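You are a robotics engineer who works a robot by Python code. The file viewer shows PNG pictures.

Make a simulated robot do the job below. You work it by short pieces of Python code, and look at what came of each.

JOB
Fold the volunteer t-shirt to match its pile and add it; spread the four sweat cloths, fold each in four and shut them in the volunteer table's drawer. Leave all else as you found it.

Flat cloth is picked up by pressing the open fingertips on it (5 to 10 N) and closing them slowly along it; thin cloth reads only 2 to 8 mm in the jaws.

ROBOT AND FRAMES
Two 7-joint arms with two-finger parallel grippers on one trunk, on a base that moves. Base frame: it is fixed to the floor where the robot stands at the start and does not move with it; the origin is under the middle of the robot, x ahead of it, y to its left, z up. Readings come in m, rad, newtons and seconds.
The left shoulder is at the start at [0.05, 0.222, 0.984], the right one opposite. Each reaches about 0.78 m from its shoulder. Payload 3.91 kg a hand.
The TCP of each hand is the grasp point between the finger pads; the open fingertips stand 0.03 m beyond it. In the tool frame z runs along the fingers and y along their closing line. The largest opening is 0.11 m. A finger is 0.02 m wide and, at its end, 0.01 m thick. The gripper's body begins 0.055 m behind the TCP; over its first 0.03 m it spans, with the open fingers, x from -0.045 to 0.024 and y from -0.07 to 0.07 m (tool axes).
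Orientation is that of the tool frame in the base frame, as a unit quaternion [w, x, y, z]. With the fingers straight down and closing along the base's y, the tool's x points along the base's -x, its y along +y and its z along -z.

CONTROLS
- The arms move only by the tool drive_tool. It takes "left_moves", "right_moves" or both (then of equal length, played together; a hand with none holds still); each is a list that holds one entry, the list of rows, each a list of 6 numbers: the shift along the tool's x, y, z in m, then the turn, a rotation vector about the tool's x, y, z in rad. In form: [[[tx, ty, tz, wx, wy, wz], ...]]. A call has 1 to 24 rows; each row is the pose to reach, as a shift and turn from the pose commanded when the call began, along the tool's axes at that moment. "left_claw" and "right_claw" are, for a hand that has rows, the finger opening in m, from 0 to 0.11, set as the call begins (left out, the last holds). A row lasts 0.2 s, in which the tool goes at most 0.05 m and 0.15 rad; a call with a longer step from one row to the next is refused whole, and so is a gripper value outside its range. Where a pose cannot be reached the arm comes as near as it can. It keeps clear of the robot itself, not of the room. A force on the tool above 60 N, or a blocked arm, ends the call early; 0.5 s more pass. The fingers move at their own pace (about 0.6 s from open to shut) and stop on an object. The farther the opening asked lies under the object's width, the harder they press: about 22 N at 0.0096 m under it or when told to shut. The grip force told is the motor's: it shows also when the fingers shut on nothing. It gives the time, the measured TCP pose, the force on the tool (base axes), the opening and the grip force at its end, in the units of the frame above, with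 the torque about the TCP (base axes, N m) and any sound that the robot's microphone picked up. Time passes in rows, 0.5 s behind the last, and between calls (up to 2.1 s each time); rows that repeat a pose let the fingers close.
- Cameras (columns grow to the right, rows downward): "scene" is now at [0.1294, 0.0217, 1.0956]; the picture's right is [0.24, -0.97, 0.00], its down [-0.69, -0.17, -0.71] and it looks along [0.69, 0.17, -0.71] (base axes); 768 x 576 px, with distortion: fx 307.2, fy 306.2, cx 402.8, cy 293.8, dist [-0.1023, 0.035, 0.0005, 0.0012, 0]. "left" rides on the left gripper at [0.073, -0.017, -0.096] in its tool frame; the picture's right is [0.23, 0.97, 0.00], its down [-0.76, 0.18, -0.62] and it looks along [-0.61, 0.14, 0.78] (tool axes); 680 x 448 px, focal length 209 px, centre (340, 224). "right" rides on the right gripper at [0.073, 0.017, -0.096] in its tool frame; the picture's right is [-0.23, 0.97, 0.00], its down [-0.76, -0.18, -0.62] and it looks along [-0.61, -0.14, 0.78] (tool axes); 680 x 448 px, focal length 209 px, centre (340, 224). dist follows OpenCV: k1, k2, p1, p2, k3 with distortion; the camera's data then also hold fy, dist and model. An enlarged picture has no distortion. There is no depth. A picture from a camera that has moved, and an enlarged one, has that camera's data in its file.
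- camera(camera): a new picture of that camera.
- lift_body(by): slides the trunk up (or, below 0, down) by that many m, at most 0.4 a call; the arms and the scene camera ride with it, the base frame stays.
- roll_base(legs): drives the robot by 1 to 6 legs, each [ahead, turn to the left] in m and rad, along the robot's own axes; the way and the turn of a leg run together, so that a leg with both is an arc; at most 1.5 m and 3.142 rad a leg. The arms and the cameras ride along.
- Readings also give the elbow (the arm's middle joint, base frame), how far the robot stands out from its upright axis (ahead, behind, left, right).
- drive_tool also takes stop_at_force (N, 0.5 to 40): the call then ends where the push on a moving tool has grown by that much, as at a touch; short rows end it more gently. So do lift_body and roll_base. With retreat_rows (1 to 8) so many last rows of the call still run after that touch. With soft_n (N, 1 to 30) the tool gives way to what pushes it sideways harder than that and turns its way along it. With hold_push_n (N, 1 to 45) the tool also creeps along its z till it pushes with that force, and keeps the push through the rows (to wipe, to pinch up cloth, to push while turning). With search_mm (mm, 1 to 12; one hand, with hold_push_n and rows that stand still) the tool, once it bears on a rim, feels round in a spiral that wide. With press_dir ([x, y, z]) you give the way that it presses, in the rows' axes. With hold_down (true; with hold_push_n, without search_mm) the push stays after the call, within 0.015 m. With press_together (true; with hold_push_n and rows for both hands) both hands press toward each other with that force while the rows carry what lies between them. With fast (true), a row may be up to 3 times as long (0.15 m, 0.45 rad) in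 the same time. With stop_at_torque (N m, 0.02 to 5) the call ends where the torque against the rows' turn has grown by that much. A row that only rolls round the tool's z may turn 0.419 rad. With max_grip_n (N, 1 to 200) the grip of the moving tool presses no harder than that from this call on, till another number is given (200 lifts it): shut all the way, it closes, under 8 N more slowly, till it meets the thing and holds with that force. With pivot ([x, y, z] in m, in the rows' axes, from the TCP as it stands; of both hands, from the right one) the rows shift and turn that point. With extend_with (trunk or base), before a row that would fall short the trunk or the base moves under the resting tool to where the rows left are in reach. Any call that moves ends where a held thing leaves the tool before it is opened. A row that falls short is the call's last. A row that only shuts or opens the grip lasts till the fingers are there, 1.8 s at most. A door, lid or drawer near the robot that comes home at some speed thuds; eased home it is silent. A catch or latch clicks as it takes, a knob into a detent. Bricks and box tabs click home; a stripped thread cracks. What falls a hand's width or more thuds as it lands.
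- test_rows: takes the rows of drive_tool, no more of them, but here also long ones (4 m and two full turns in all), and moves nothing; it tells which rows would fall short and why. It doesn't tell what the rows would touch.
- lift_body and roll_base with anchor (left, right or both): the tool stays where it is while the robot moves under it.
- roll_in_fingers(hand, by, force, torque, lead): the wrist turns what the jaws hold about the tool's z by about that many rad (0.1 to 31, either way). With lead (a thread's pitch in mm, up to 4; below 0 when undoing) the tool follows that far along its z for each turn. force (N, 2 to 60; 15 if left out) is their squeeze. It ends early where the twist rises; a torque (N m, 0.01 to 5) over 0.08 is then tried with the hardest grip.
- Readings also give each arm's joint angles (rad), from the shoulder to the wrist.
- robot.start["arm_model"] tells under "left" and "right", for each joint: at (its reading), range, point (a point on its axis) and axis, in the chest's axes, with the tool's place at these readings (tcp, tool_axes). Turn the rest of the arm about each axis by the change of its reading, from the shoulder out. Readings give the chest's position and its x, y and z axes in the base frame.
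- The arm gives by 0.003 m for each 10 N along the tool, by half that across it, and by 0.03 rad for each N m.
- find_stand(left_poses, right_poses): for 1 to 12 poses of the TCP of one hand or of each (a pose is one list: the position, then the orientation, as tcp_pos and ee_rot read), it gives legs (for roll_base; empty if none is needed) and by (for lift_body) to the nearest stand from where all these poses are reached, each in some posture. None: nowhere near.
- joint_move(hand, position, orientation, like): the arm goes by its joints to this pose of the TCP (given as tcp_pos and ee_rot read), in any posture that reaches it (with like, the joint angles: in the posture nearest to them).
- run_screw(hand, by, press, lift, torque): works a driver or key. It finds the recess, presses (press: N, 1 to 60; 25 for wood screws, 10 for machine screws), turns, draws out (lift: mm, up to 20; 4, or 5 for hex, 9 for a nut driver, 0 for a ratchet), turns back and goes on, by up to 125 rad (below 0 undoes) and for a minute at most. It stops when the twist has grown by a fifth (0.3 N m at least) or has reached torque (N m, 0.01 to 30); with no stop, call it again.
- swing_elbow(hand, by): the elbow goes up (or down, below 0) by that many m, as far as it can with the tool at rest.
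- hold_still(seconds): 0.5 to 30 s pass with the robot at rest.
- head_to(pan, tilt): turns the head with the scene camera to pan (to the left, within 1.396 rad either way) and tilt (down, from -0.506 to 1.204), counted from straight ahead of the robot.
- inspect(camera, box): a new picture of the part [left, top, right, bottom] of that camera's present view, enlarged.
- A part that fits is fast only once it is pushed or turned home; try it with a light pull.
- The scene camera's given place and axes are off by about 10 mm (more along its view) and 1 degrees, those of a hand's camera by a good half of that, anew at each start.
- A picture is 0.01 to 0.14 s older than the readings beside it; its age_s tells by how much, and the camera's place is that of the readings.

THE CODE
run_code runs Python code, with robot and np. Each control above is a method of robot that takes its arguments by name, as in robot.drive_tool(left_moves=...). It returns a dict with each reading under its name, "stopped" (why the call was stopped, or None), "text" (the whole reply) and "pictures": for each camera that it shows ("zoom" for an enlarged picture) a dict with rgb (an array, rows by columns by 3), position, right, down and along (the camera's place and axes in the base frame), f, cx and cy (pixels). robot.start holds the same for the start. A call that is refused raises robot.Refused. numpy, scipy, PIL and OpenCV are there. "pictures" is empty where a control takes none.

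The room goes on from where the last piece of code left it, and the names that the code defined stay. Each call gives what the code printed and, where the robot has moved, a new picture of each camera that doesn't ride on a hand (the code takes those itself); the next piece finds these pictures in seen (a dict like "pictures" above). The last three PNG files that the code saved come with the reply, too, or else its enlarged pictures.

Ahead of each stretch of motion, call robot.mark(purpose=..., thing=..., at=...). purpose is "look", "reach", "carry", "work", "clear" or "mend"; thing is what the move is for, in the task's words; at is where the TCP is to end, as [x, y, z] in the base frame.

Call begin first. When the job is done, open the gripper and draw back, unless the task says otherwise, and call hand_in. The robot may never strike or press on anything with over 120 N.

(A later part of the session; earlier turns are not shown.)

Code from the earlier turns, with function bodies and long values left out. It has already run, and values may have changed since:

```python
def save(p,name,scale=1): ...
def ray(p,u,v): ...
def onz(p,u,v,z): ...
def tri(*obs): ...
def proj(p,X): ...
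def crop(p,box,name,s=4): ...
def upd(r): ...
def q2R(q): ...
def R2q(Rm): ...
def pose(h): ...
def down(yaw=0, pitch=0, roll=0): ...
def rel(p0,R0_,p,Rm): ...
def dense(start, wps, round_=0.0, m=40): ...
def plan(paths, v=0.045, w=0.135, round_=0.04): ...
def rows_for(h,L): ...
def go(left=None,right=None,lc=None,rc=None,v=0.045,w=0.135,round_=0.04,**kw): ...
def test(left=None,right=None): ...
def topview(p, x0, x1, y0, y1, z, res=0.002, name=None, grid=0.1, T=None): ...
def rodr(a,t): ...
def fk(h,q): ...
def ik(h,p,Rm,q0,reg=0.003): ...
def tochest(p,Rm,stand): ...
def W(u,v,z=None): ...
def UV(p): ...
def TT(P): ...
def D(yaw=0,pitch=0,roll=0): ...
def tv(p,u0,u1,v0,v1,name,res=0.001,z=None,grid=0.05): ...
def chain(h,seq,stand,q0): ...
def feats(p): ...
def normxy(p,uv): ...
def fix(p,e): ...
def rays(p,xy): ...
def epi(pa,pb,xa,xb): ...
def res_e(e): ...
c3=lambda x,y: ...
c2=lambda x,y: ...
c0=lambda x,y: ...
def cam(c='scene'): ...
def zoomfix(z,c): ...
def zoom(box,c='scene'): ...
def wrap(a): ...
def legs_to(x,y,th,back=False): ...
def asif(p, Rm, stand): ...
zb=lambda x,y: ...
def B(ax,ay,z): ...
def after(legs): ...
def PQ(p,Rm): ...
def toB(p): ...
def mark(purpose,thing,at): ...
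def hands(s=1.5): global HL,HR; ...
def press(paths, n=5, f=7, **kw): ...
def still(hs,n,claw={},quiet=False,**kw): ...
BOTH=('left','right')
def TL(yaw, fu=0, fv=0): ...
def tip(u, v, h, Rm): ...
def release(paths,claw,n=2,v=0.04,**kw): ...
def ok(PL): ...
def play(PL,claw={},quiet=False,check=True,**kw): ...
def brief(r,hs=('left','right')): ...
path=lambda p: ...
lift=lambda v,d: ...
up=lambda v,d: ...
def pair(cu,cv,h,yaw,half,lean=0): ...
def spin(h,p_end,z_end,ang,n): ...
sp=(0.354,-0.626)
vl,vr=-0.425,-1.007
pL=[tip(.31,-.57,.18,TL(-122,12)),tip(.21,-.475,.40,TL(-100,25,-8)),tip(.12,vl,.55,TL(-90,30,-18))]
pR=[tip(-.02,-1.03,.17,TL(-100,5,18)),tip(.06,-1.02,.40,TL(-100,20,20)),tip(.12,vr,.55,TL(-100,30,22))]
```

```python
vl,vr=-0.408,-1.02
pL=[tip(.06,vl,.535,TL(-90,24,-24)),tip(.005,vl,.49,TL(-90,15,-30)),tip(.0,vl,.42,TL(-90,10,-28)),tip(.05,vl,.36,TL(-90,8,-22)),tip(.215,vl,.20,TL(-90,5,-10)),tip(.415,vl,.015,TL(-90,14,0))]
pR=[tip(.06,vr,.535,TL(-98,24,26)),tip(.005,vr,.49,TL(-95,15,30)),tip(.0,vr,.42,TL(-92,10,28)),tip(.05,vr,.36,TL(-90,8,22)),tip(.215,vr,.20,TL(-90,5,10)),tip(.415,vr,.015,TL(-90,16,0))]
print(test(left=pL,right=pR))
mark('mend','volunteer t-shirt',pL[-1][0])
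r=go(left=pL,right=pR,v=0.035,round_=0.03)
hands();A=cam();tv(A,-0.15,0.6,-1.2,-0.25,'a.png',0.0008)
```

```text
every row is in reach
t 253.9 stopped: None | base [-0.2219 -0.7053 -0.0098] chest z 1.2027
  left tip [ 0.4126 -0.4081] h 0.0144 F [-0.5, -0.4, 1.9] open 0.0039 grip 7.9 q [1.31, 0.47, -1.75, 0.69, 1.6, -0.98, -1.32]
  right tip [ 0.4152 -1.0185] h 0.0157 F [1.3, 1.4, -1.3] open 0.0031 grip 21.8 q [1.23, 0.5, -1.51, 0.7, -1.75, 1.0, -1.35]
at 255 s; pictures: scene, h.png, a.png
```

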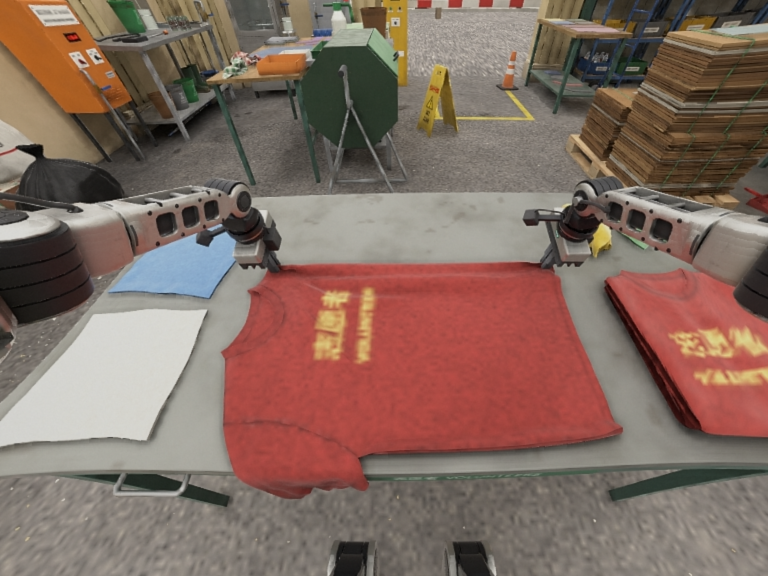

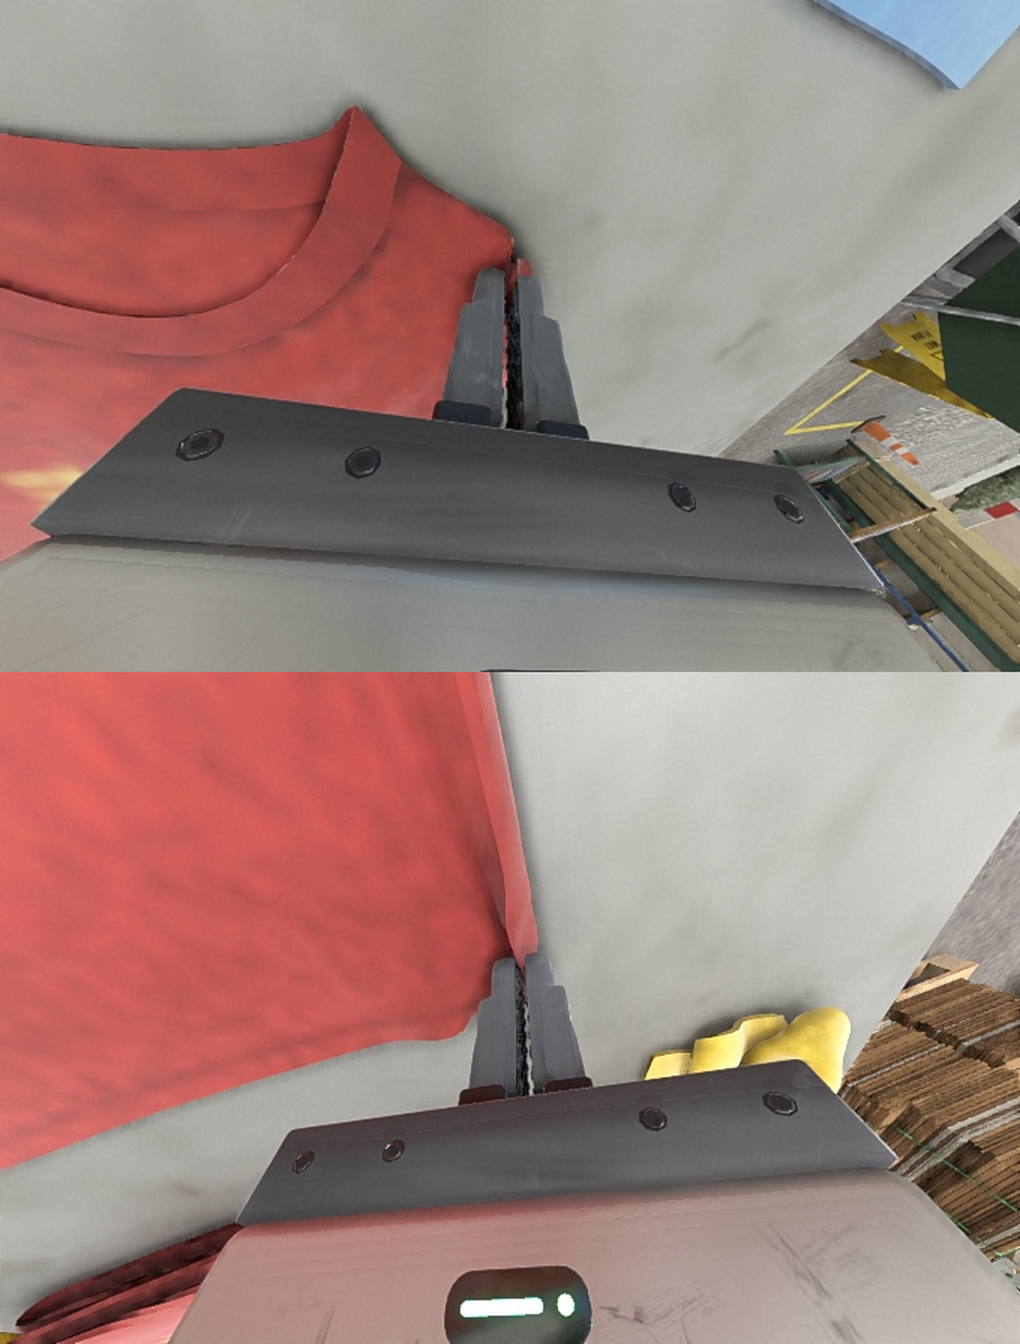

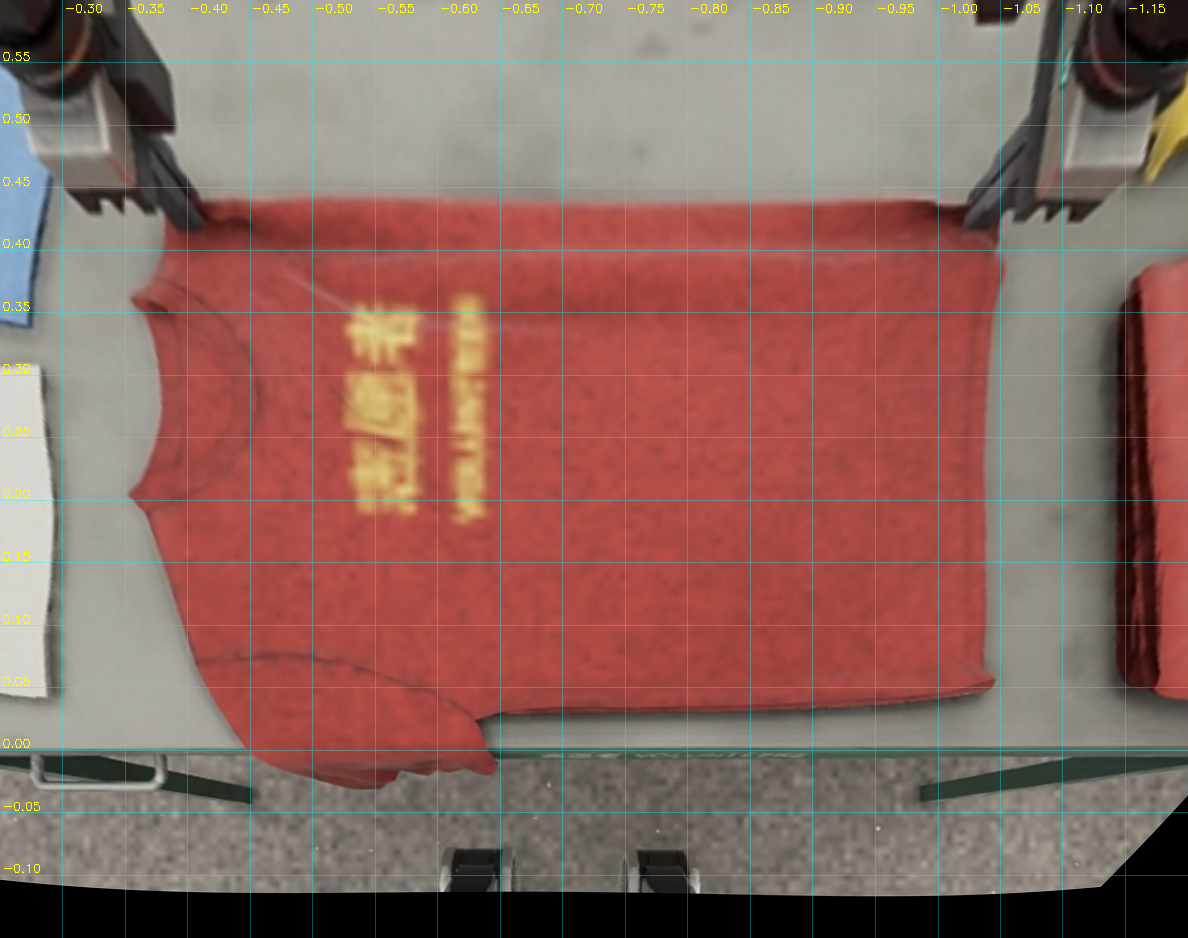

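```python
up=lambda v,a:[tip(.426,v,.014,TL(-90,a+3)),tip(.444,v,.018,TL(-90,a+7)),tip(.45,v,.06,TL(-90,a+9))]
mark('clear','volunteer t-shirt',up(vl,14)[-1][0])
PL=plan({'left':up(vl,14),'right':up(vr,16)},v=0.018,w=0.06,round_=0.01)
r=play(PL,{'left':0.03,'right':0.03})
pl,pr=(.149,-0.408),(.152,-1.018)
path=lambda p:[tip(.38,p[1],.09,TL(-90,14)),tip(p[0]+.02,p[1],.07,TL(-90)),tip(*p,.012,TL(-90))]
mark('reach','volunteer t-shirt',path(pl)[-1][0])
r=go(left=path(pl),right=path(pr),lc=0.05,rc=0.05)
hands();A=cam();tv(A,-0.15,0.6,-1.2,-0.25,'a.png',0.0008)
```

```text
t 256.8 stopped: None | base [-0.2219 -0.7053 -0.0098] chest z 1.2032
  left tip [ 0.4507 -0.4074] h 0.0606 F [-1.2, 0.9, 2.1] open 0.0296 grip 0.0 q [1.39, 0.52, -1.78, 0.78, 1.53, -0.86, -1.22]
  right tip [ 0.4498 -1.0206] h 0.0597 F [0.9, 3.3, -0.3] open 0.03 grip 0.1 q [1.28, 0.55, -1.5, 0.78, -1.81, 0.91, -1.28]
t 258.8 stopped: None | base [-0.2219 -0.7053 -0.0098] chest z 1.2025
  left tip [ 0.1485 -0.4081] h 0.0125 F [0.3, 1.6, 2.0] open 0.0499 grip 0.1 q [1.44, 1.11, -2.01, 1.92, 1.3, -1.08, -0.67]
  right tip [ 0.1514 -1.0177] h 0.0114 F [-0.7, 1.6, 1.9] open 0.0499 grip 0.1 q [1.18, 1.16, -1.68, 1.88, -1.89, 1.18, -0.78]
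at 259 s; pictures: scene, h.png, a.png
```

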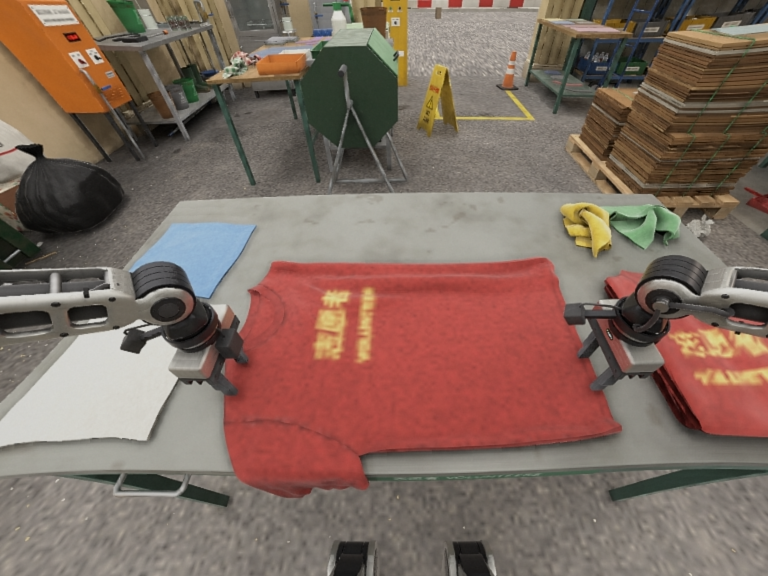

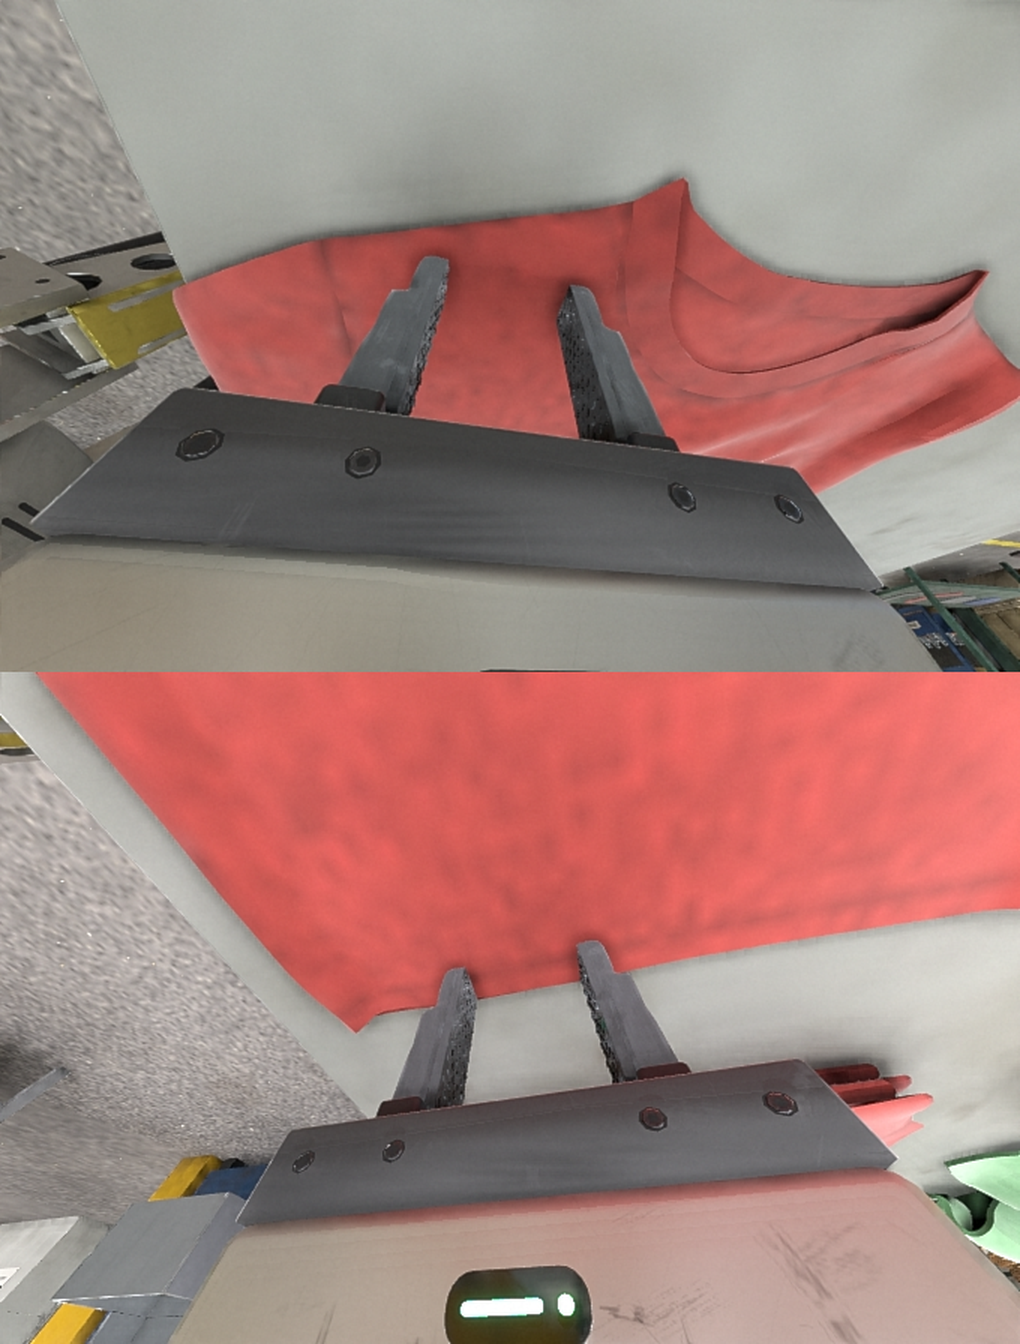

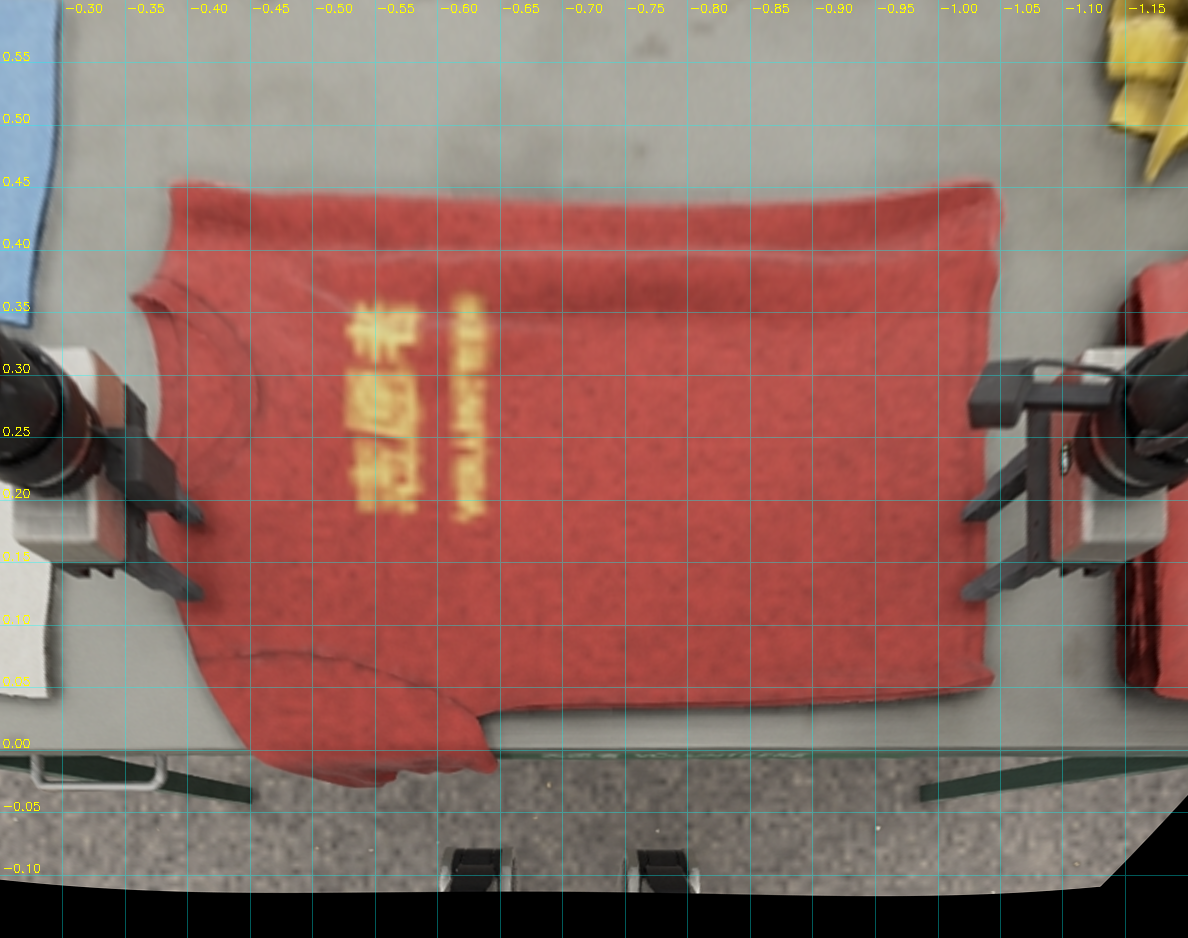

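```python
pr=(.158,-1.017)
r=press({'left':[tip(*pl,.003,TL(-90))],'right':[tip(*pr,.003,TL(-90))]},n=5,f=8)
r=still(BOTH,1,{'left':0.025,'right':0.025},hold_push_n=8)
r=still(BOTH,2,{'left':0.0,'right':0.0})
hands()
```

```text
t 260.2 stopped: None | base [-0.2219 -0.7053 -0.0098] chest z 1.2027
  left tip [ 0.149  -0.4083] h 0.0023 F [-1.8, 0.7, 7.3] open 0.0499 grip 0.0 q [1.41, 1.1, -2.01, 1.89, 1.29, -1.05, -0.68]
  right tip [ 0.1586 -1.0169] h 0.0026 F [-1.8, 0.9, 7.6] open 0.0499 grip 0.1 q [1.16, 1.12, -1.68, 1.83, -1.89, 1.16, -0.78]
t 261.9 stopped: None | base [-0.2219 -0.7053 -0.0098] chest z 1.2024
  left tip [ 0.1496 -0.4084] h 0.0023 F [-0.9, -0.9, 7.5] open 0.025 grip 0.4 q [1.41, 1.1, -2.01, 1.89, 1.29, -1.04, -0.68]
  right tip [ 0.1588 -1.0165] h 0.0026 F [0.2, 2.3, 8.5] open 0.0226 grip 0.1 q [1.16, 1.13, -1.68, 1.84, -1.89, 1.16, -0.78]
t 267.4 stopped: None | base [-0.2219 -0.7053 -0.0098] chest z 1.2025
  left tip [ 0.1496 -0.4086] h 0.0023 F [1.3, -0.8, 8.1] open 0.0035 grip 21.3 q [1.41, 1.1, -2.01, 1.89, 1.29, -1.05, -0.68]
  right tip [ 0.1588 -1.0166] h 0.0028 F [-0.5, 2.6, 7.4] open 0.0051 grip 5.0 q [1.16, 1.13, -1.68, 1.84, -1.89, 1.16, -0.79]
at 267 s; pictures: scene, h.png
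```

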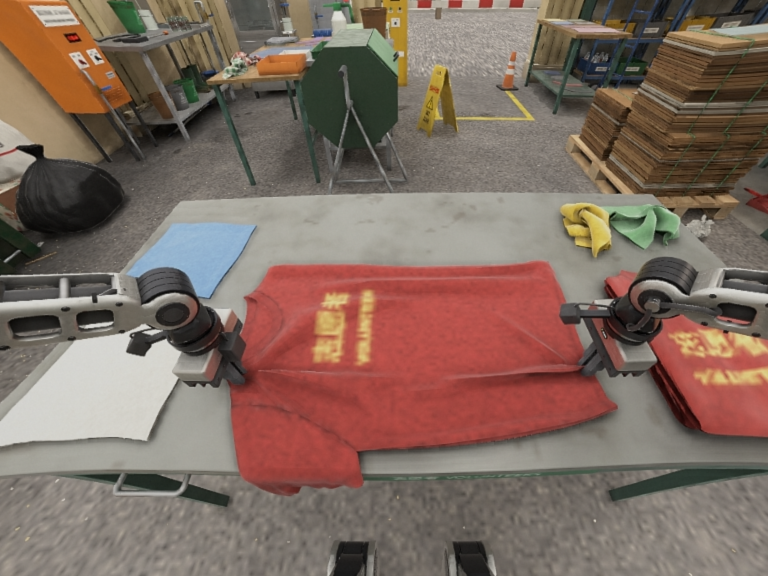

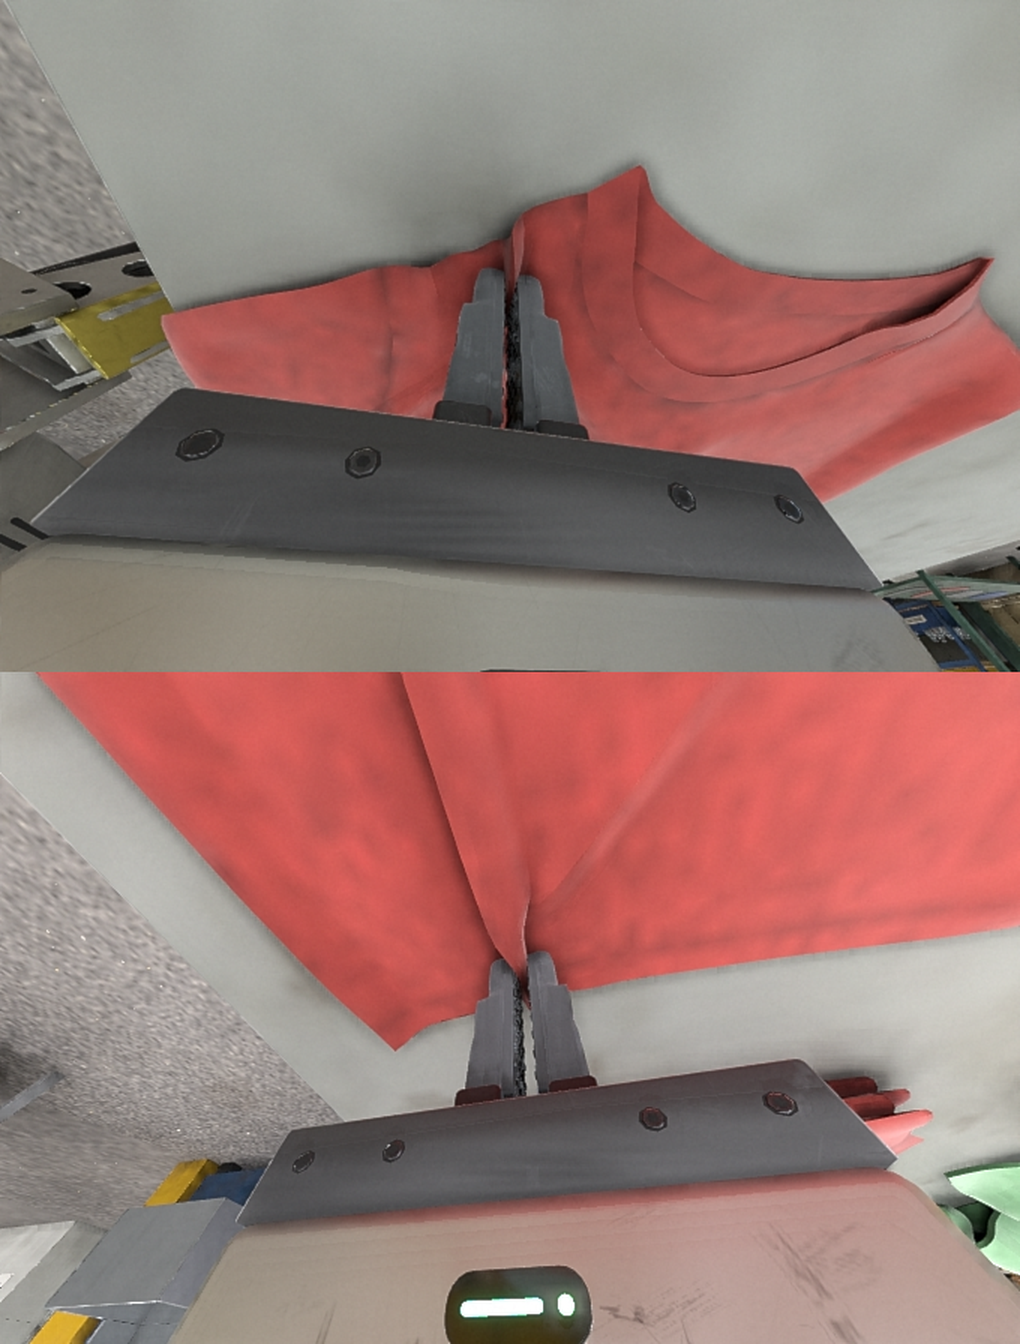

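```python
vl,vr=-0.403,-1.021
lift=lambda v,v0:[tip(.17,v0,.06,TL(-90,2)),tip(.36,v,.28,TL(-90,30)),tip(.50,v,.47,TL(-90,62)),tip(.55,v,.56,TL(-90,75))]
lay=lambda v:[tip(.55,v,.525,TL(-90,75)),tip(.50,v,.465,TL(-90,66)),tip(.29,v,.235,TL(-90,38)),tip(.17,v,.105,TL(-90,26)),tip(.06,v,.014,TL(-90,24))]
print(test(left=lift(vl,-.407)+lay(vl),right=lift(vr,-1.018)+lay(vr)))
mark('work','volunteer t-shirt',lift(vl,vl)[-1][0])
r=go(left=lift(vl,-.407),right=lift(vr,-1.018),v=0.035,w=0.12)
save(zoom((180,0,640,345)),'a.png',1.6);hands()
```

```text
every row is in reach
t 271.7 stopped: None | base [-0.2219 -0.7053 -0.0098] chest z 1.203
  left tip [ 0.5506 -0.4002] h 0.5565 F [-0.3, -2.4, 2.7] open 0.0035 grip 22.0 q [1.94, 0.54, -1.51, 0.78, 1.21, -0.72, -1.18]
  right tip [ 0.5526 -1.0206] h 0.5547 F [1.2, 3.4, -2.4] open 0.0047 grip 3.7 q [1.84, 0.49, -1.22, 0.72, -2.06, 0.78, -1.32]
at 274 s; pictures: scene, a.png, h.png
```

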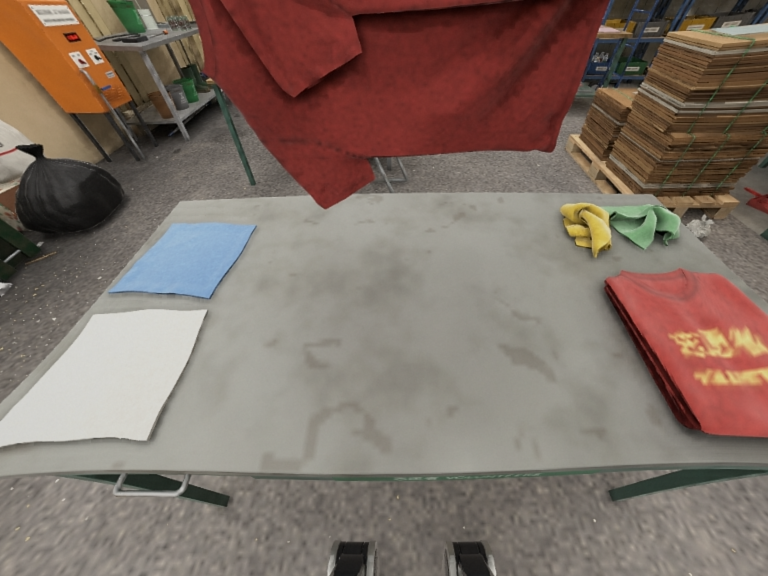

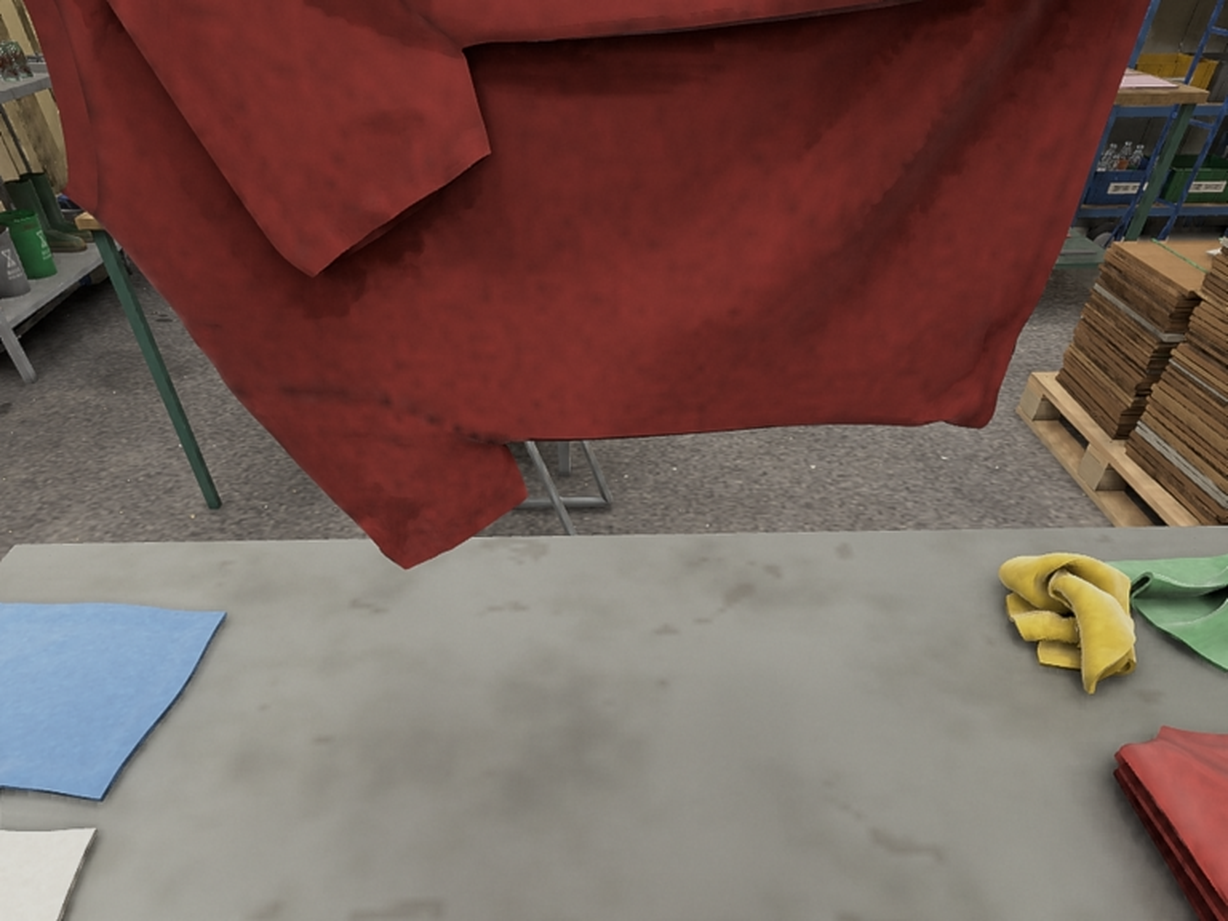

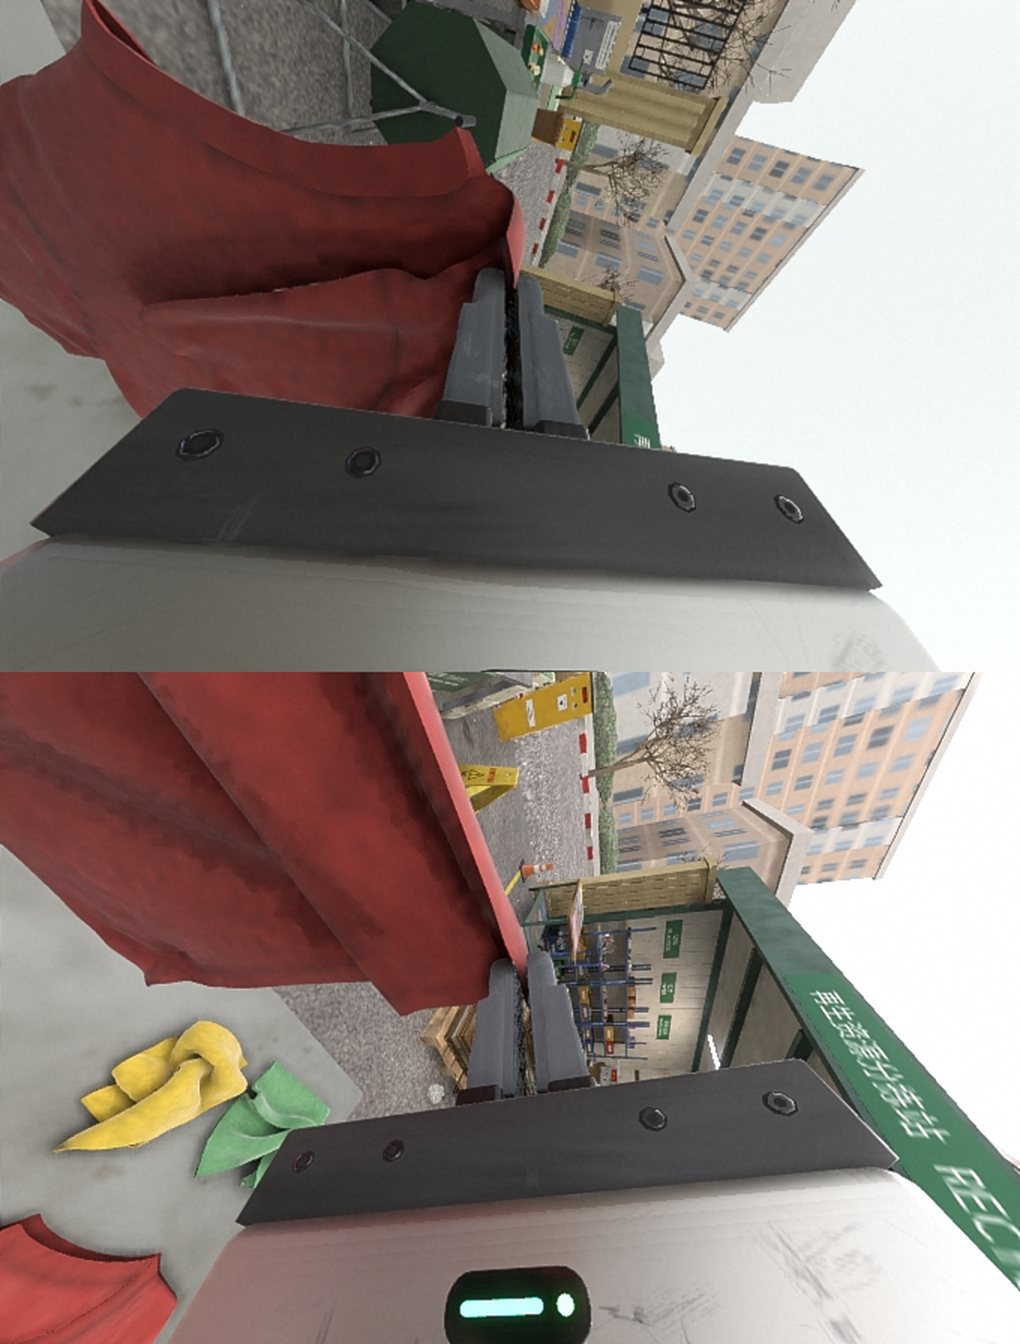

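```python
vl,vr=-0.404,-1.019
mark('work','volunteer t-shirt',lay(vl)[-1][0])
r=go(left=lay(vl),right=lay(vr),v=0.03,w=0.12)
hands();A=cam();tv(A,-0.1,0.7,-1.2,-0.25,'a.png',0.0008)
```

```text
t 279.4 stopped: None | base [-0.2219 -0.7053 -0.0098] chest z 1.2044
  left tip [ 0.0608 -0.4033] h 0.0133 F [0.1, 2.1, 4.0] open 0.0035 grip 21.7 q [1.17, 1.47, -2.12, 2.4, 0.25, -0.92, -0.1]
  right tip [ 0.0604 -1.0163] h 0.0136 F [2.6, 1.7, 1.7] open 0.0047 grip 3.7 q [0.84, 1.51, -1.76, 2.38, -2.84, 0.89, -0.18]
at 280 s; pictures: scene, h.png, a.png
```

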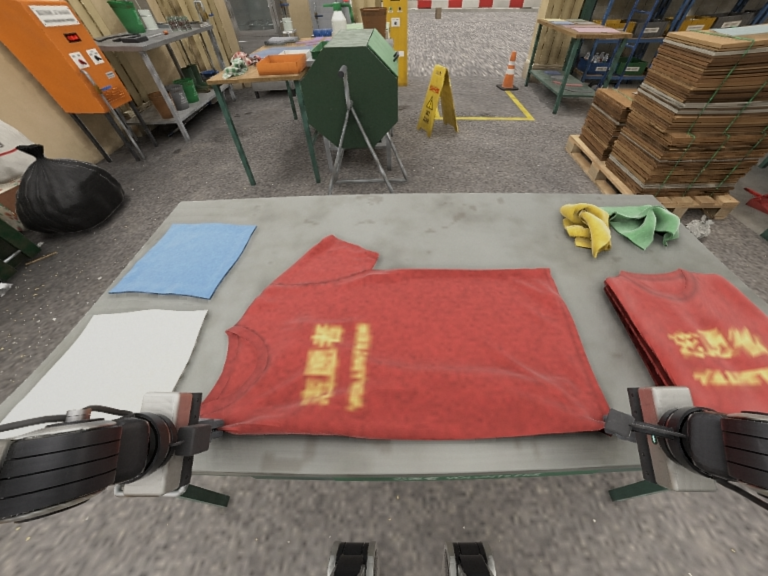

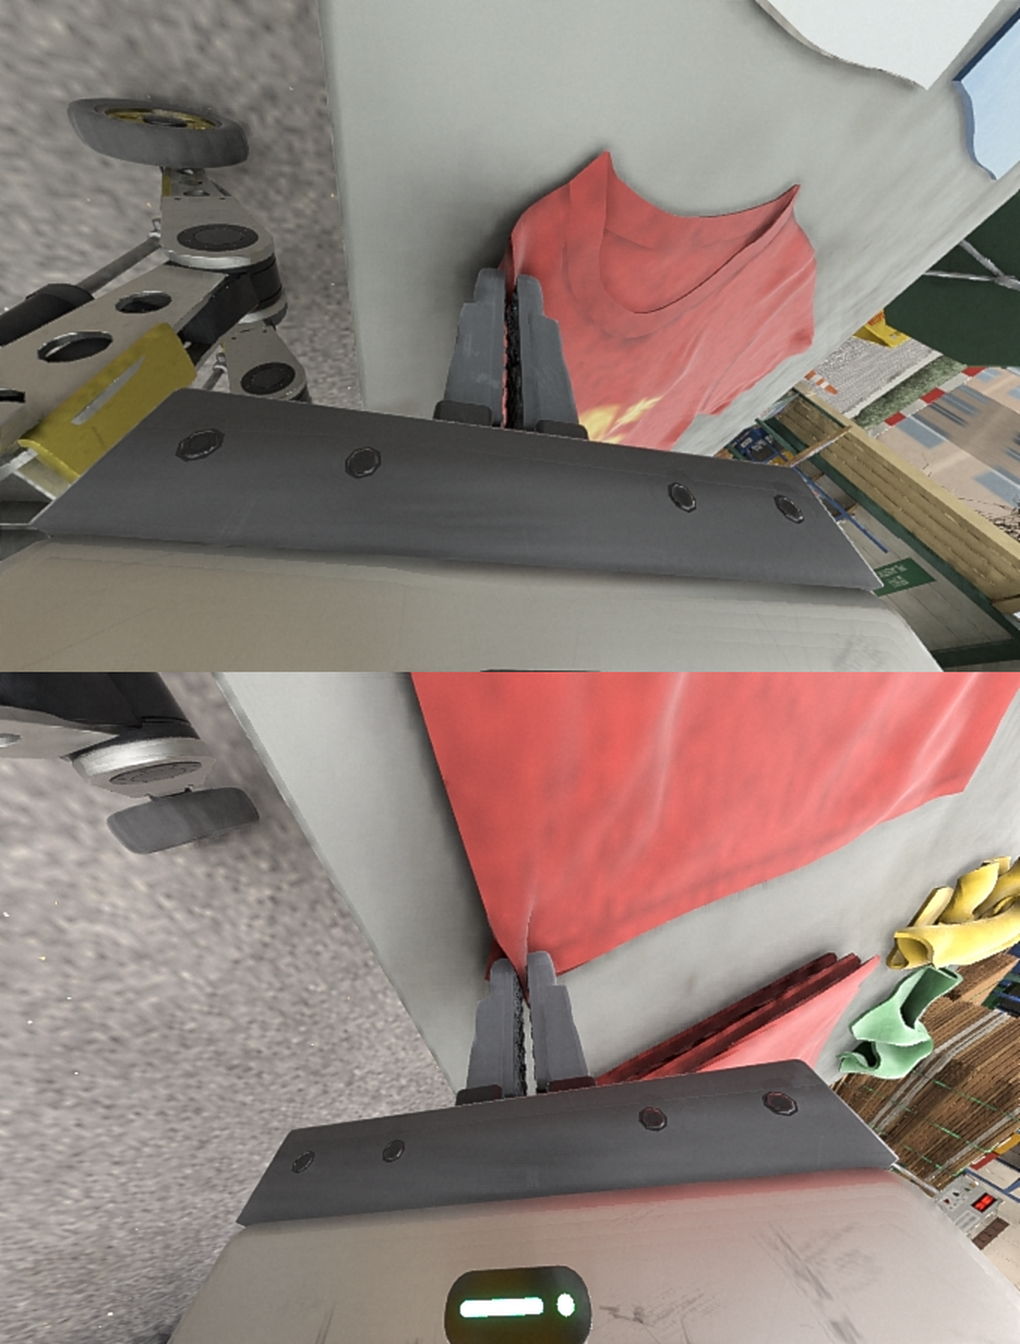

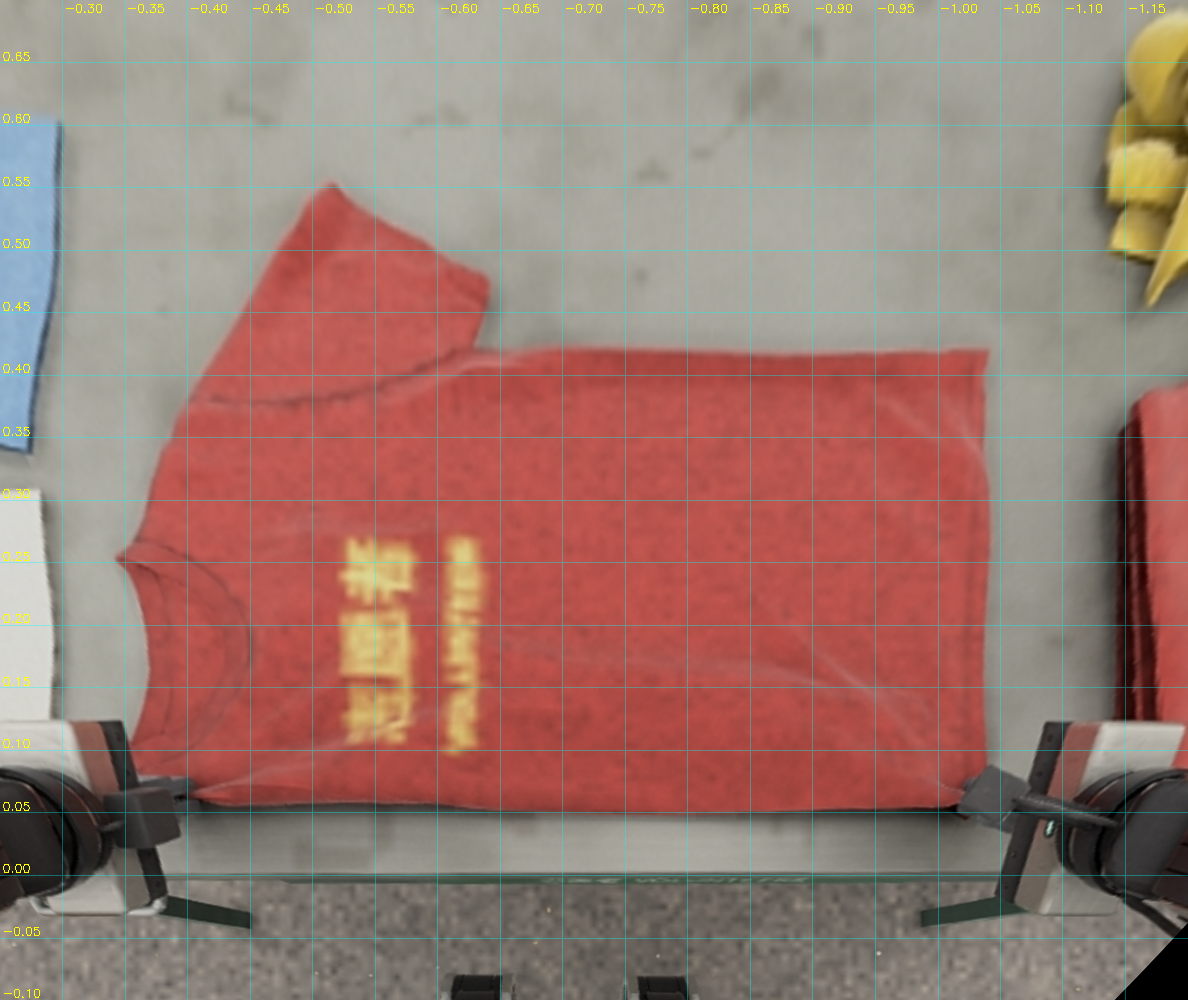

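```python
up=lambda v:[tip(.048,v,.016,TL(-90,20)),tip(.036,v,.024,TL(-90,14)),tip(.04,v,.065,TL(-90,6))]
mark('clear','volunteer t-shirt',up(vl)[-1][0])
PL=plan({'left':up(vl),'right':up(vr)},v=0.018,w=0.08,round_=0.01)
r=play(PL,{'left':0.028,'right':0.028})
pl,pr=(.314,-0.404),(.314,-1.019)
path=lambda p:[tip(.11,p[1],.09,TL(-90,3)),tip(p[0]-.02,p[1],.07,TL(-90)),tip(*p,.014,TL(-90))]
mark('reach','volunteer t-shirt',path(pl)[-1][0])
r=go(left=path(pl),right=path(pr),lc=0.05,rc=0.05)
hands();A=cam();tv(A,-0.1,0.7,-1.2,-0.25,'a.png',0.0008)
```

```text
t 281.0 stopped: None | base [-0.2219 -0.7053 -0.0098] chest z 1.2043
  left tip [ 0.0399 -0.4036] h 0.0651 F [-1.9, -0.1, 0.7] open 0.0285 grip 0.1 q [1.36, 1.53, -1.94, 2.45, 1.0, -1.16, -0.52]
  right tip [ 0.0399 -1.0187] h 0.0661 F [-0.3, 0.7, -0.8] open 0.0277 grip 0.0 q [1.01, 1.56, -1.57, 2.43, -2.11, 1.16, -0.6]
t 282.8 stopped: None | base [-0.2219 -0.7053 -0.0098] chest z 1.2052
  left tip [ 0.3134 -0.4055] h 0.0130 F [0.5, -0.3, 2.1] open 0.0503 grip 0.1 q [1.32, 0.69, -1.74, 1.1, 1.55, -1.19, -1.14]
  right tip [ 0.3141 -1.0184] h 0.0151 F [0.1, 2.3, 0.7] open 0.0495 grip 0.1 q [1.17, 0.69, -1.44, 1.07, -1.78, 1.31, -1.2]
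at 283 s; pictures: scene, h.png, a.png
```

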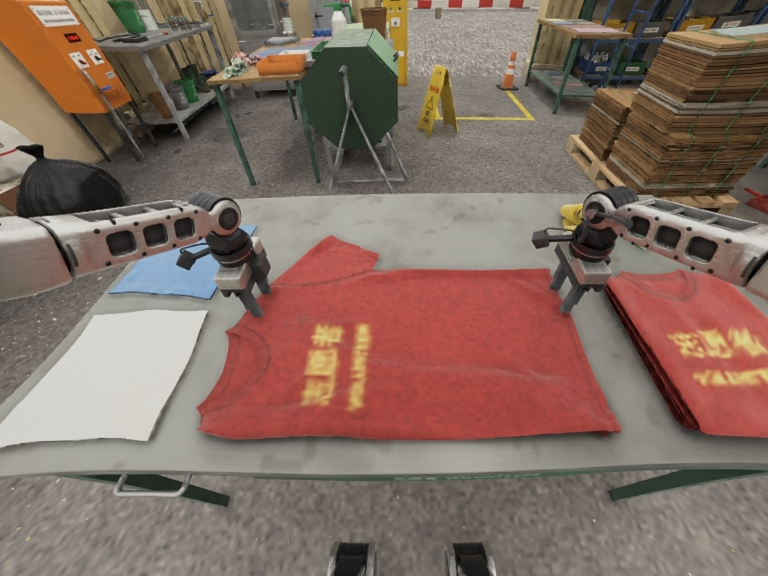

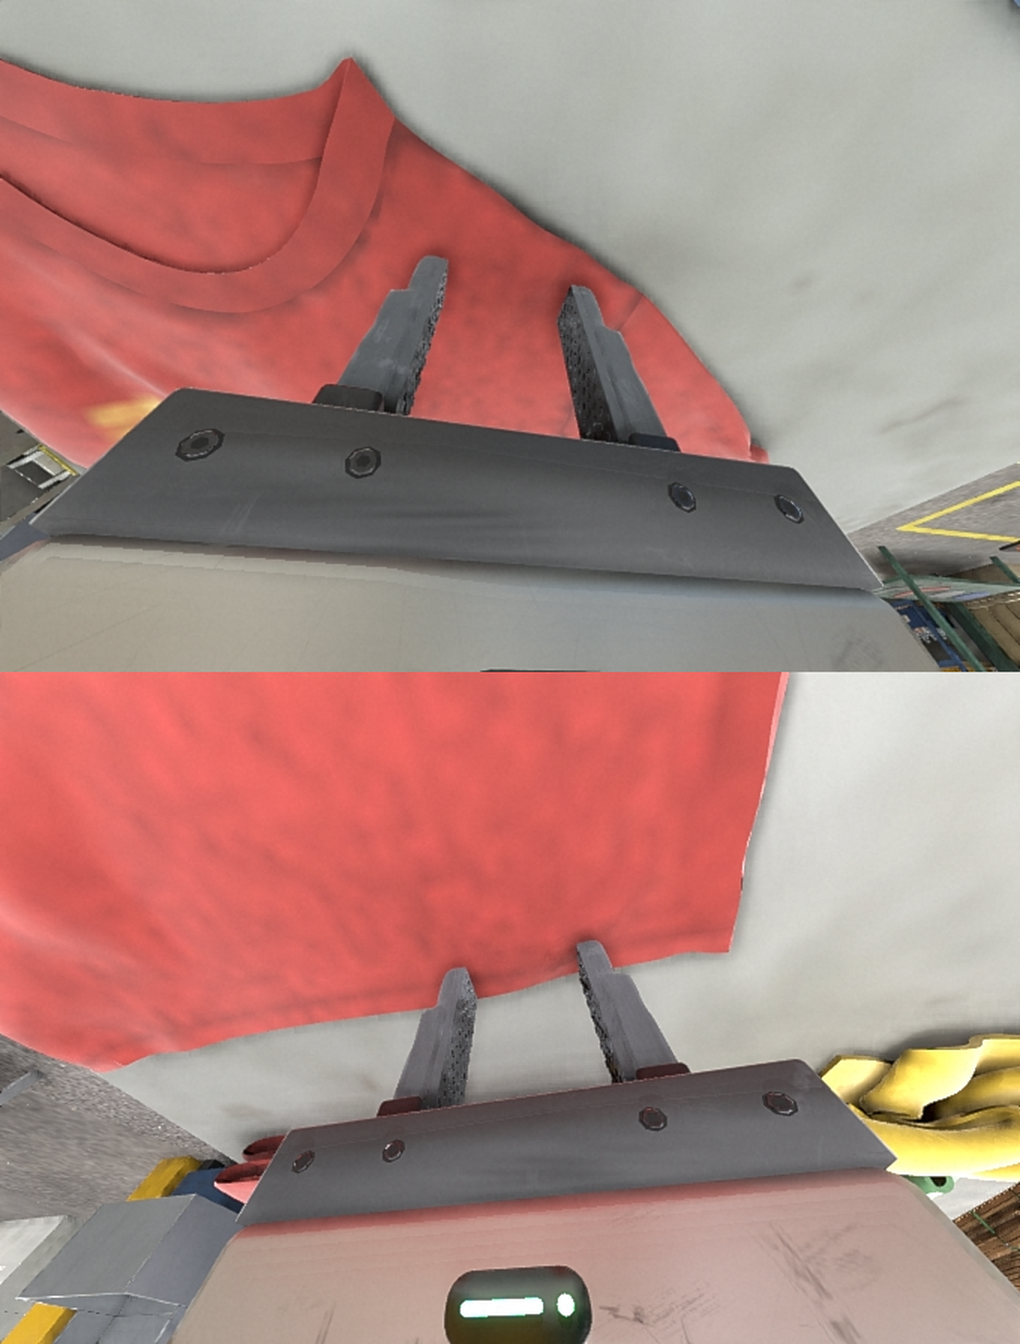

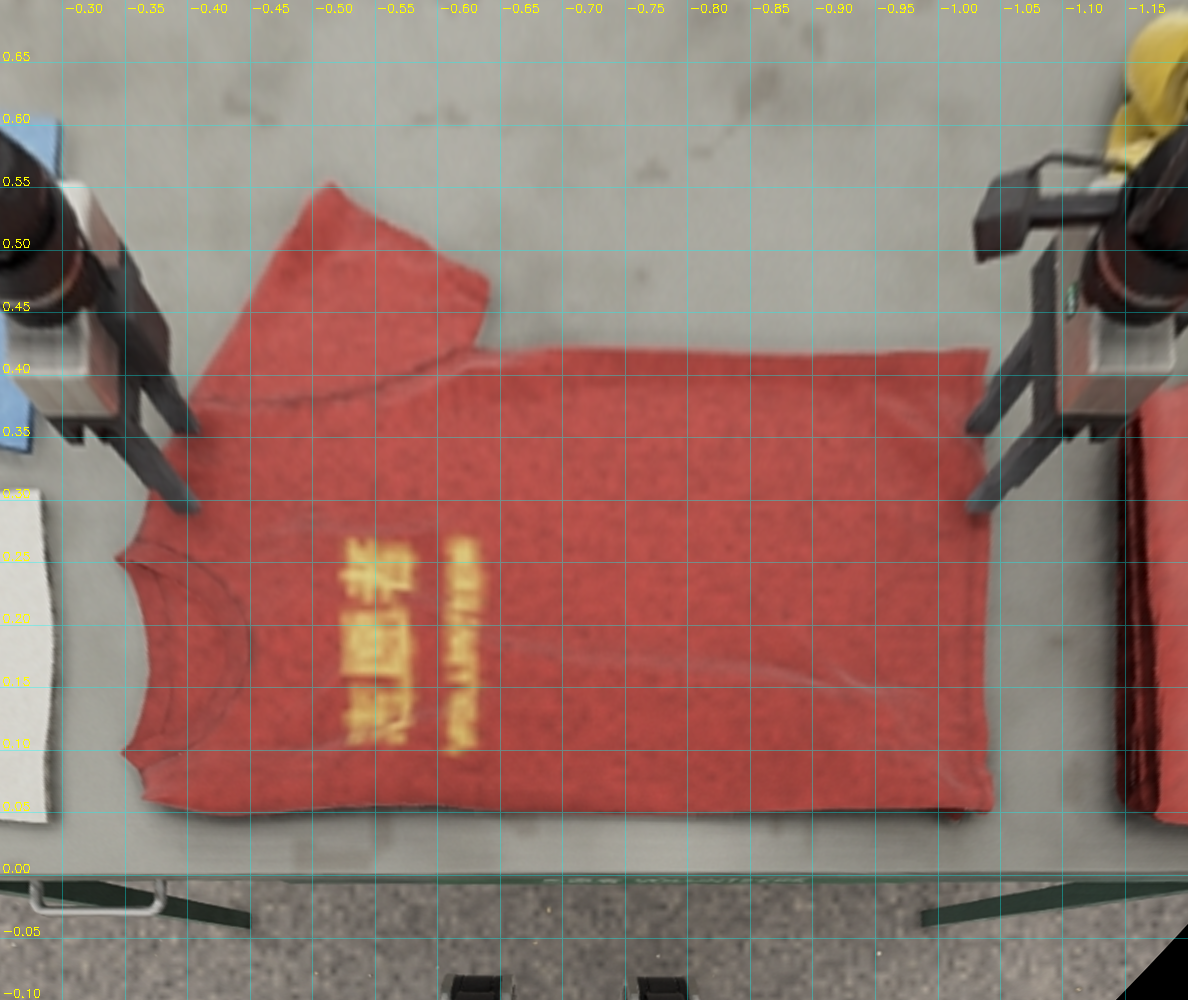

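```python
r=press({'left':[tip(*pl,.003,TL(-90))],'right':[tip(*pr,.003,TL(-90))]},n=4,f=7)
r=still(BOTH,2,{'left':0.0,'right':0.0},hold_push_n=7)
A=cam();tv(A,-0.1,0.7,-1.2,-0.25,'a.png',0.0008)
```

```text
t 284.2 stopped: None | base [-0.2219 -0.7053 -0.0098] chest z 1.2052
  left tip [ 0.3141 -0.4031] h 0.0024 F [-1.7, 0.1, 6.9] open 0.0503 grip 0.0 q [1.3, 0.68, -1.74, 1.07, 1.54, -1.17, -1.14]
  right tip [ 0.3144 -1.0192] h 0.0028 F [1.8, 1.7, 6.7] open 0.0495 grip 0.1 q [1.15, 0.68, -1.44, 1.04, -1.79, 1.28, -1.2]
t 290.0 stopped: None | base [-0.2219 -0.7053 -0.0098] chest z 1.2052
  left tip [ 0.3143 -0.4035] h 0.0025 F [-2.8, 2.0, 6.9] open 0.0043 grip 7.1 q [1.29, 0.67, -1.73, 1.06, 1.54, -1.18, -1.16]
  right tip [ 0.3145 -1.0189] h 0.0030 F [1.7, 3.2, 5.7] open 0.0043 grip 22.1 q [1.15, 0.67, -1.44, 1.04, -1.79, 1.28, -1.2]
at 290 s; pictures: scene, a.png
```

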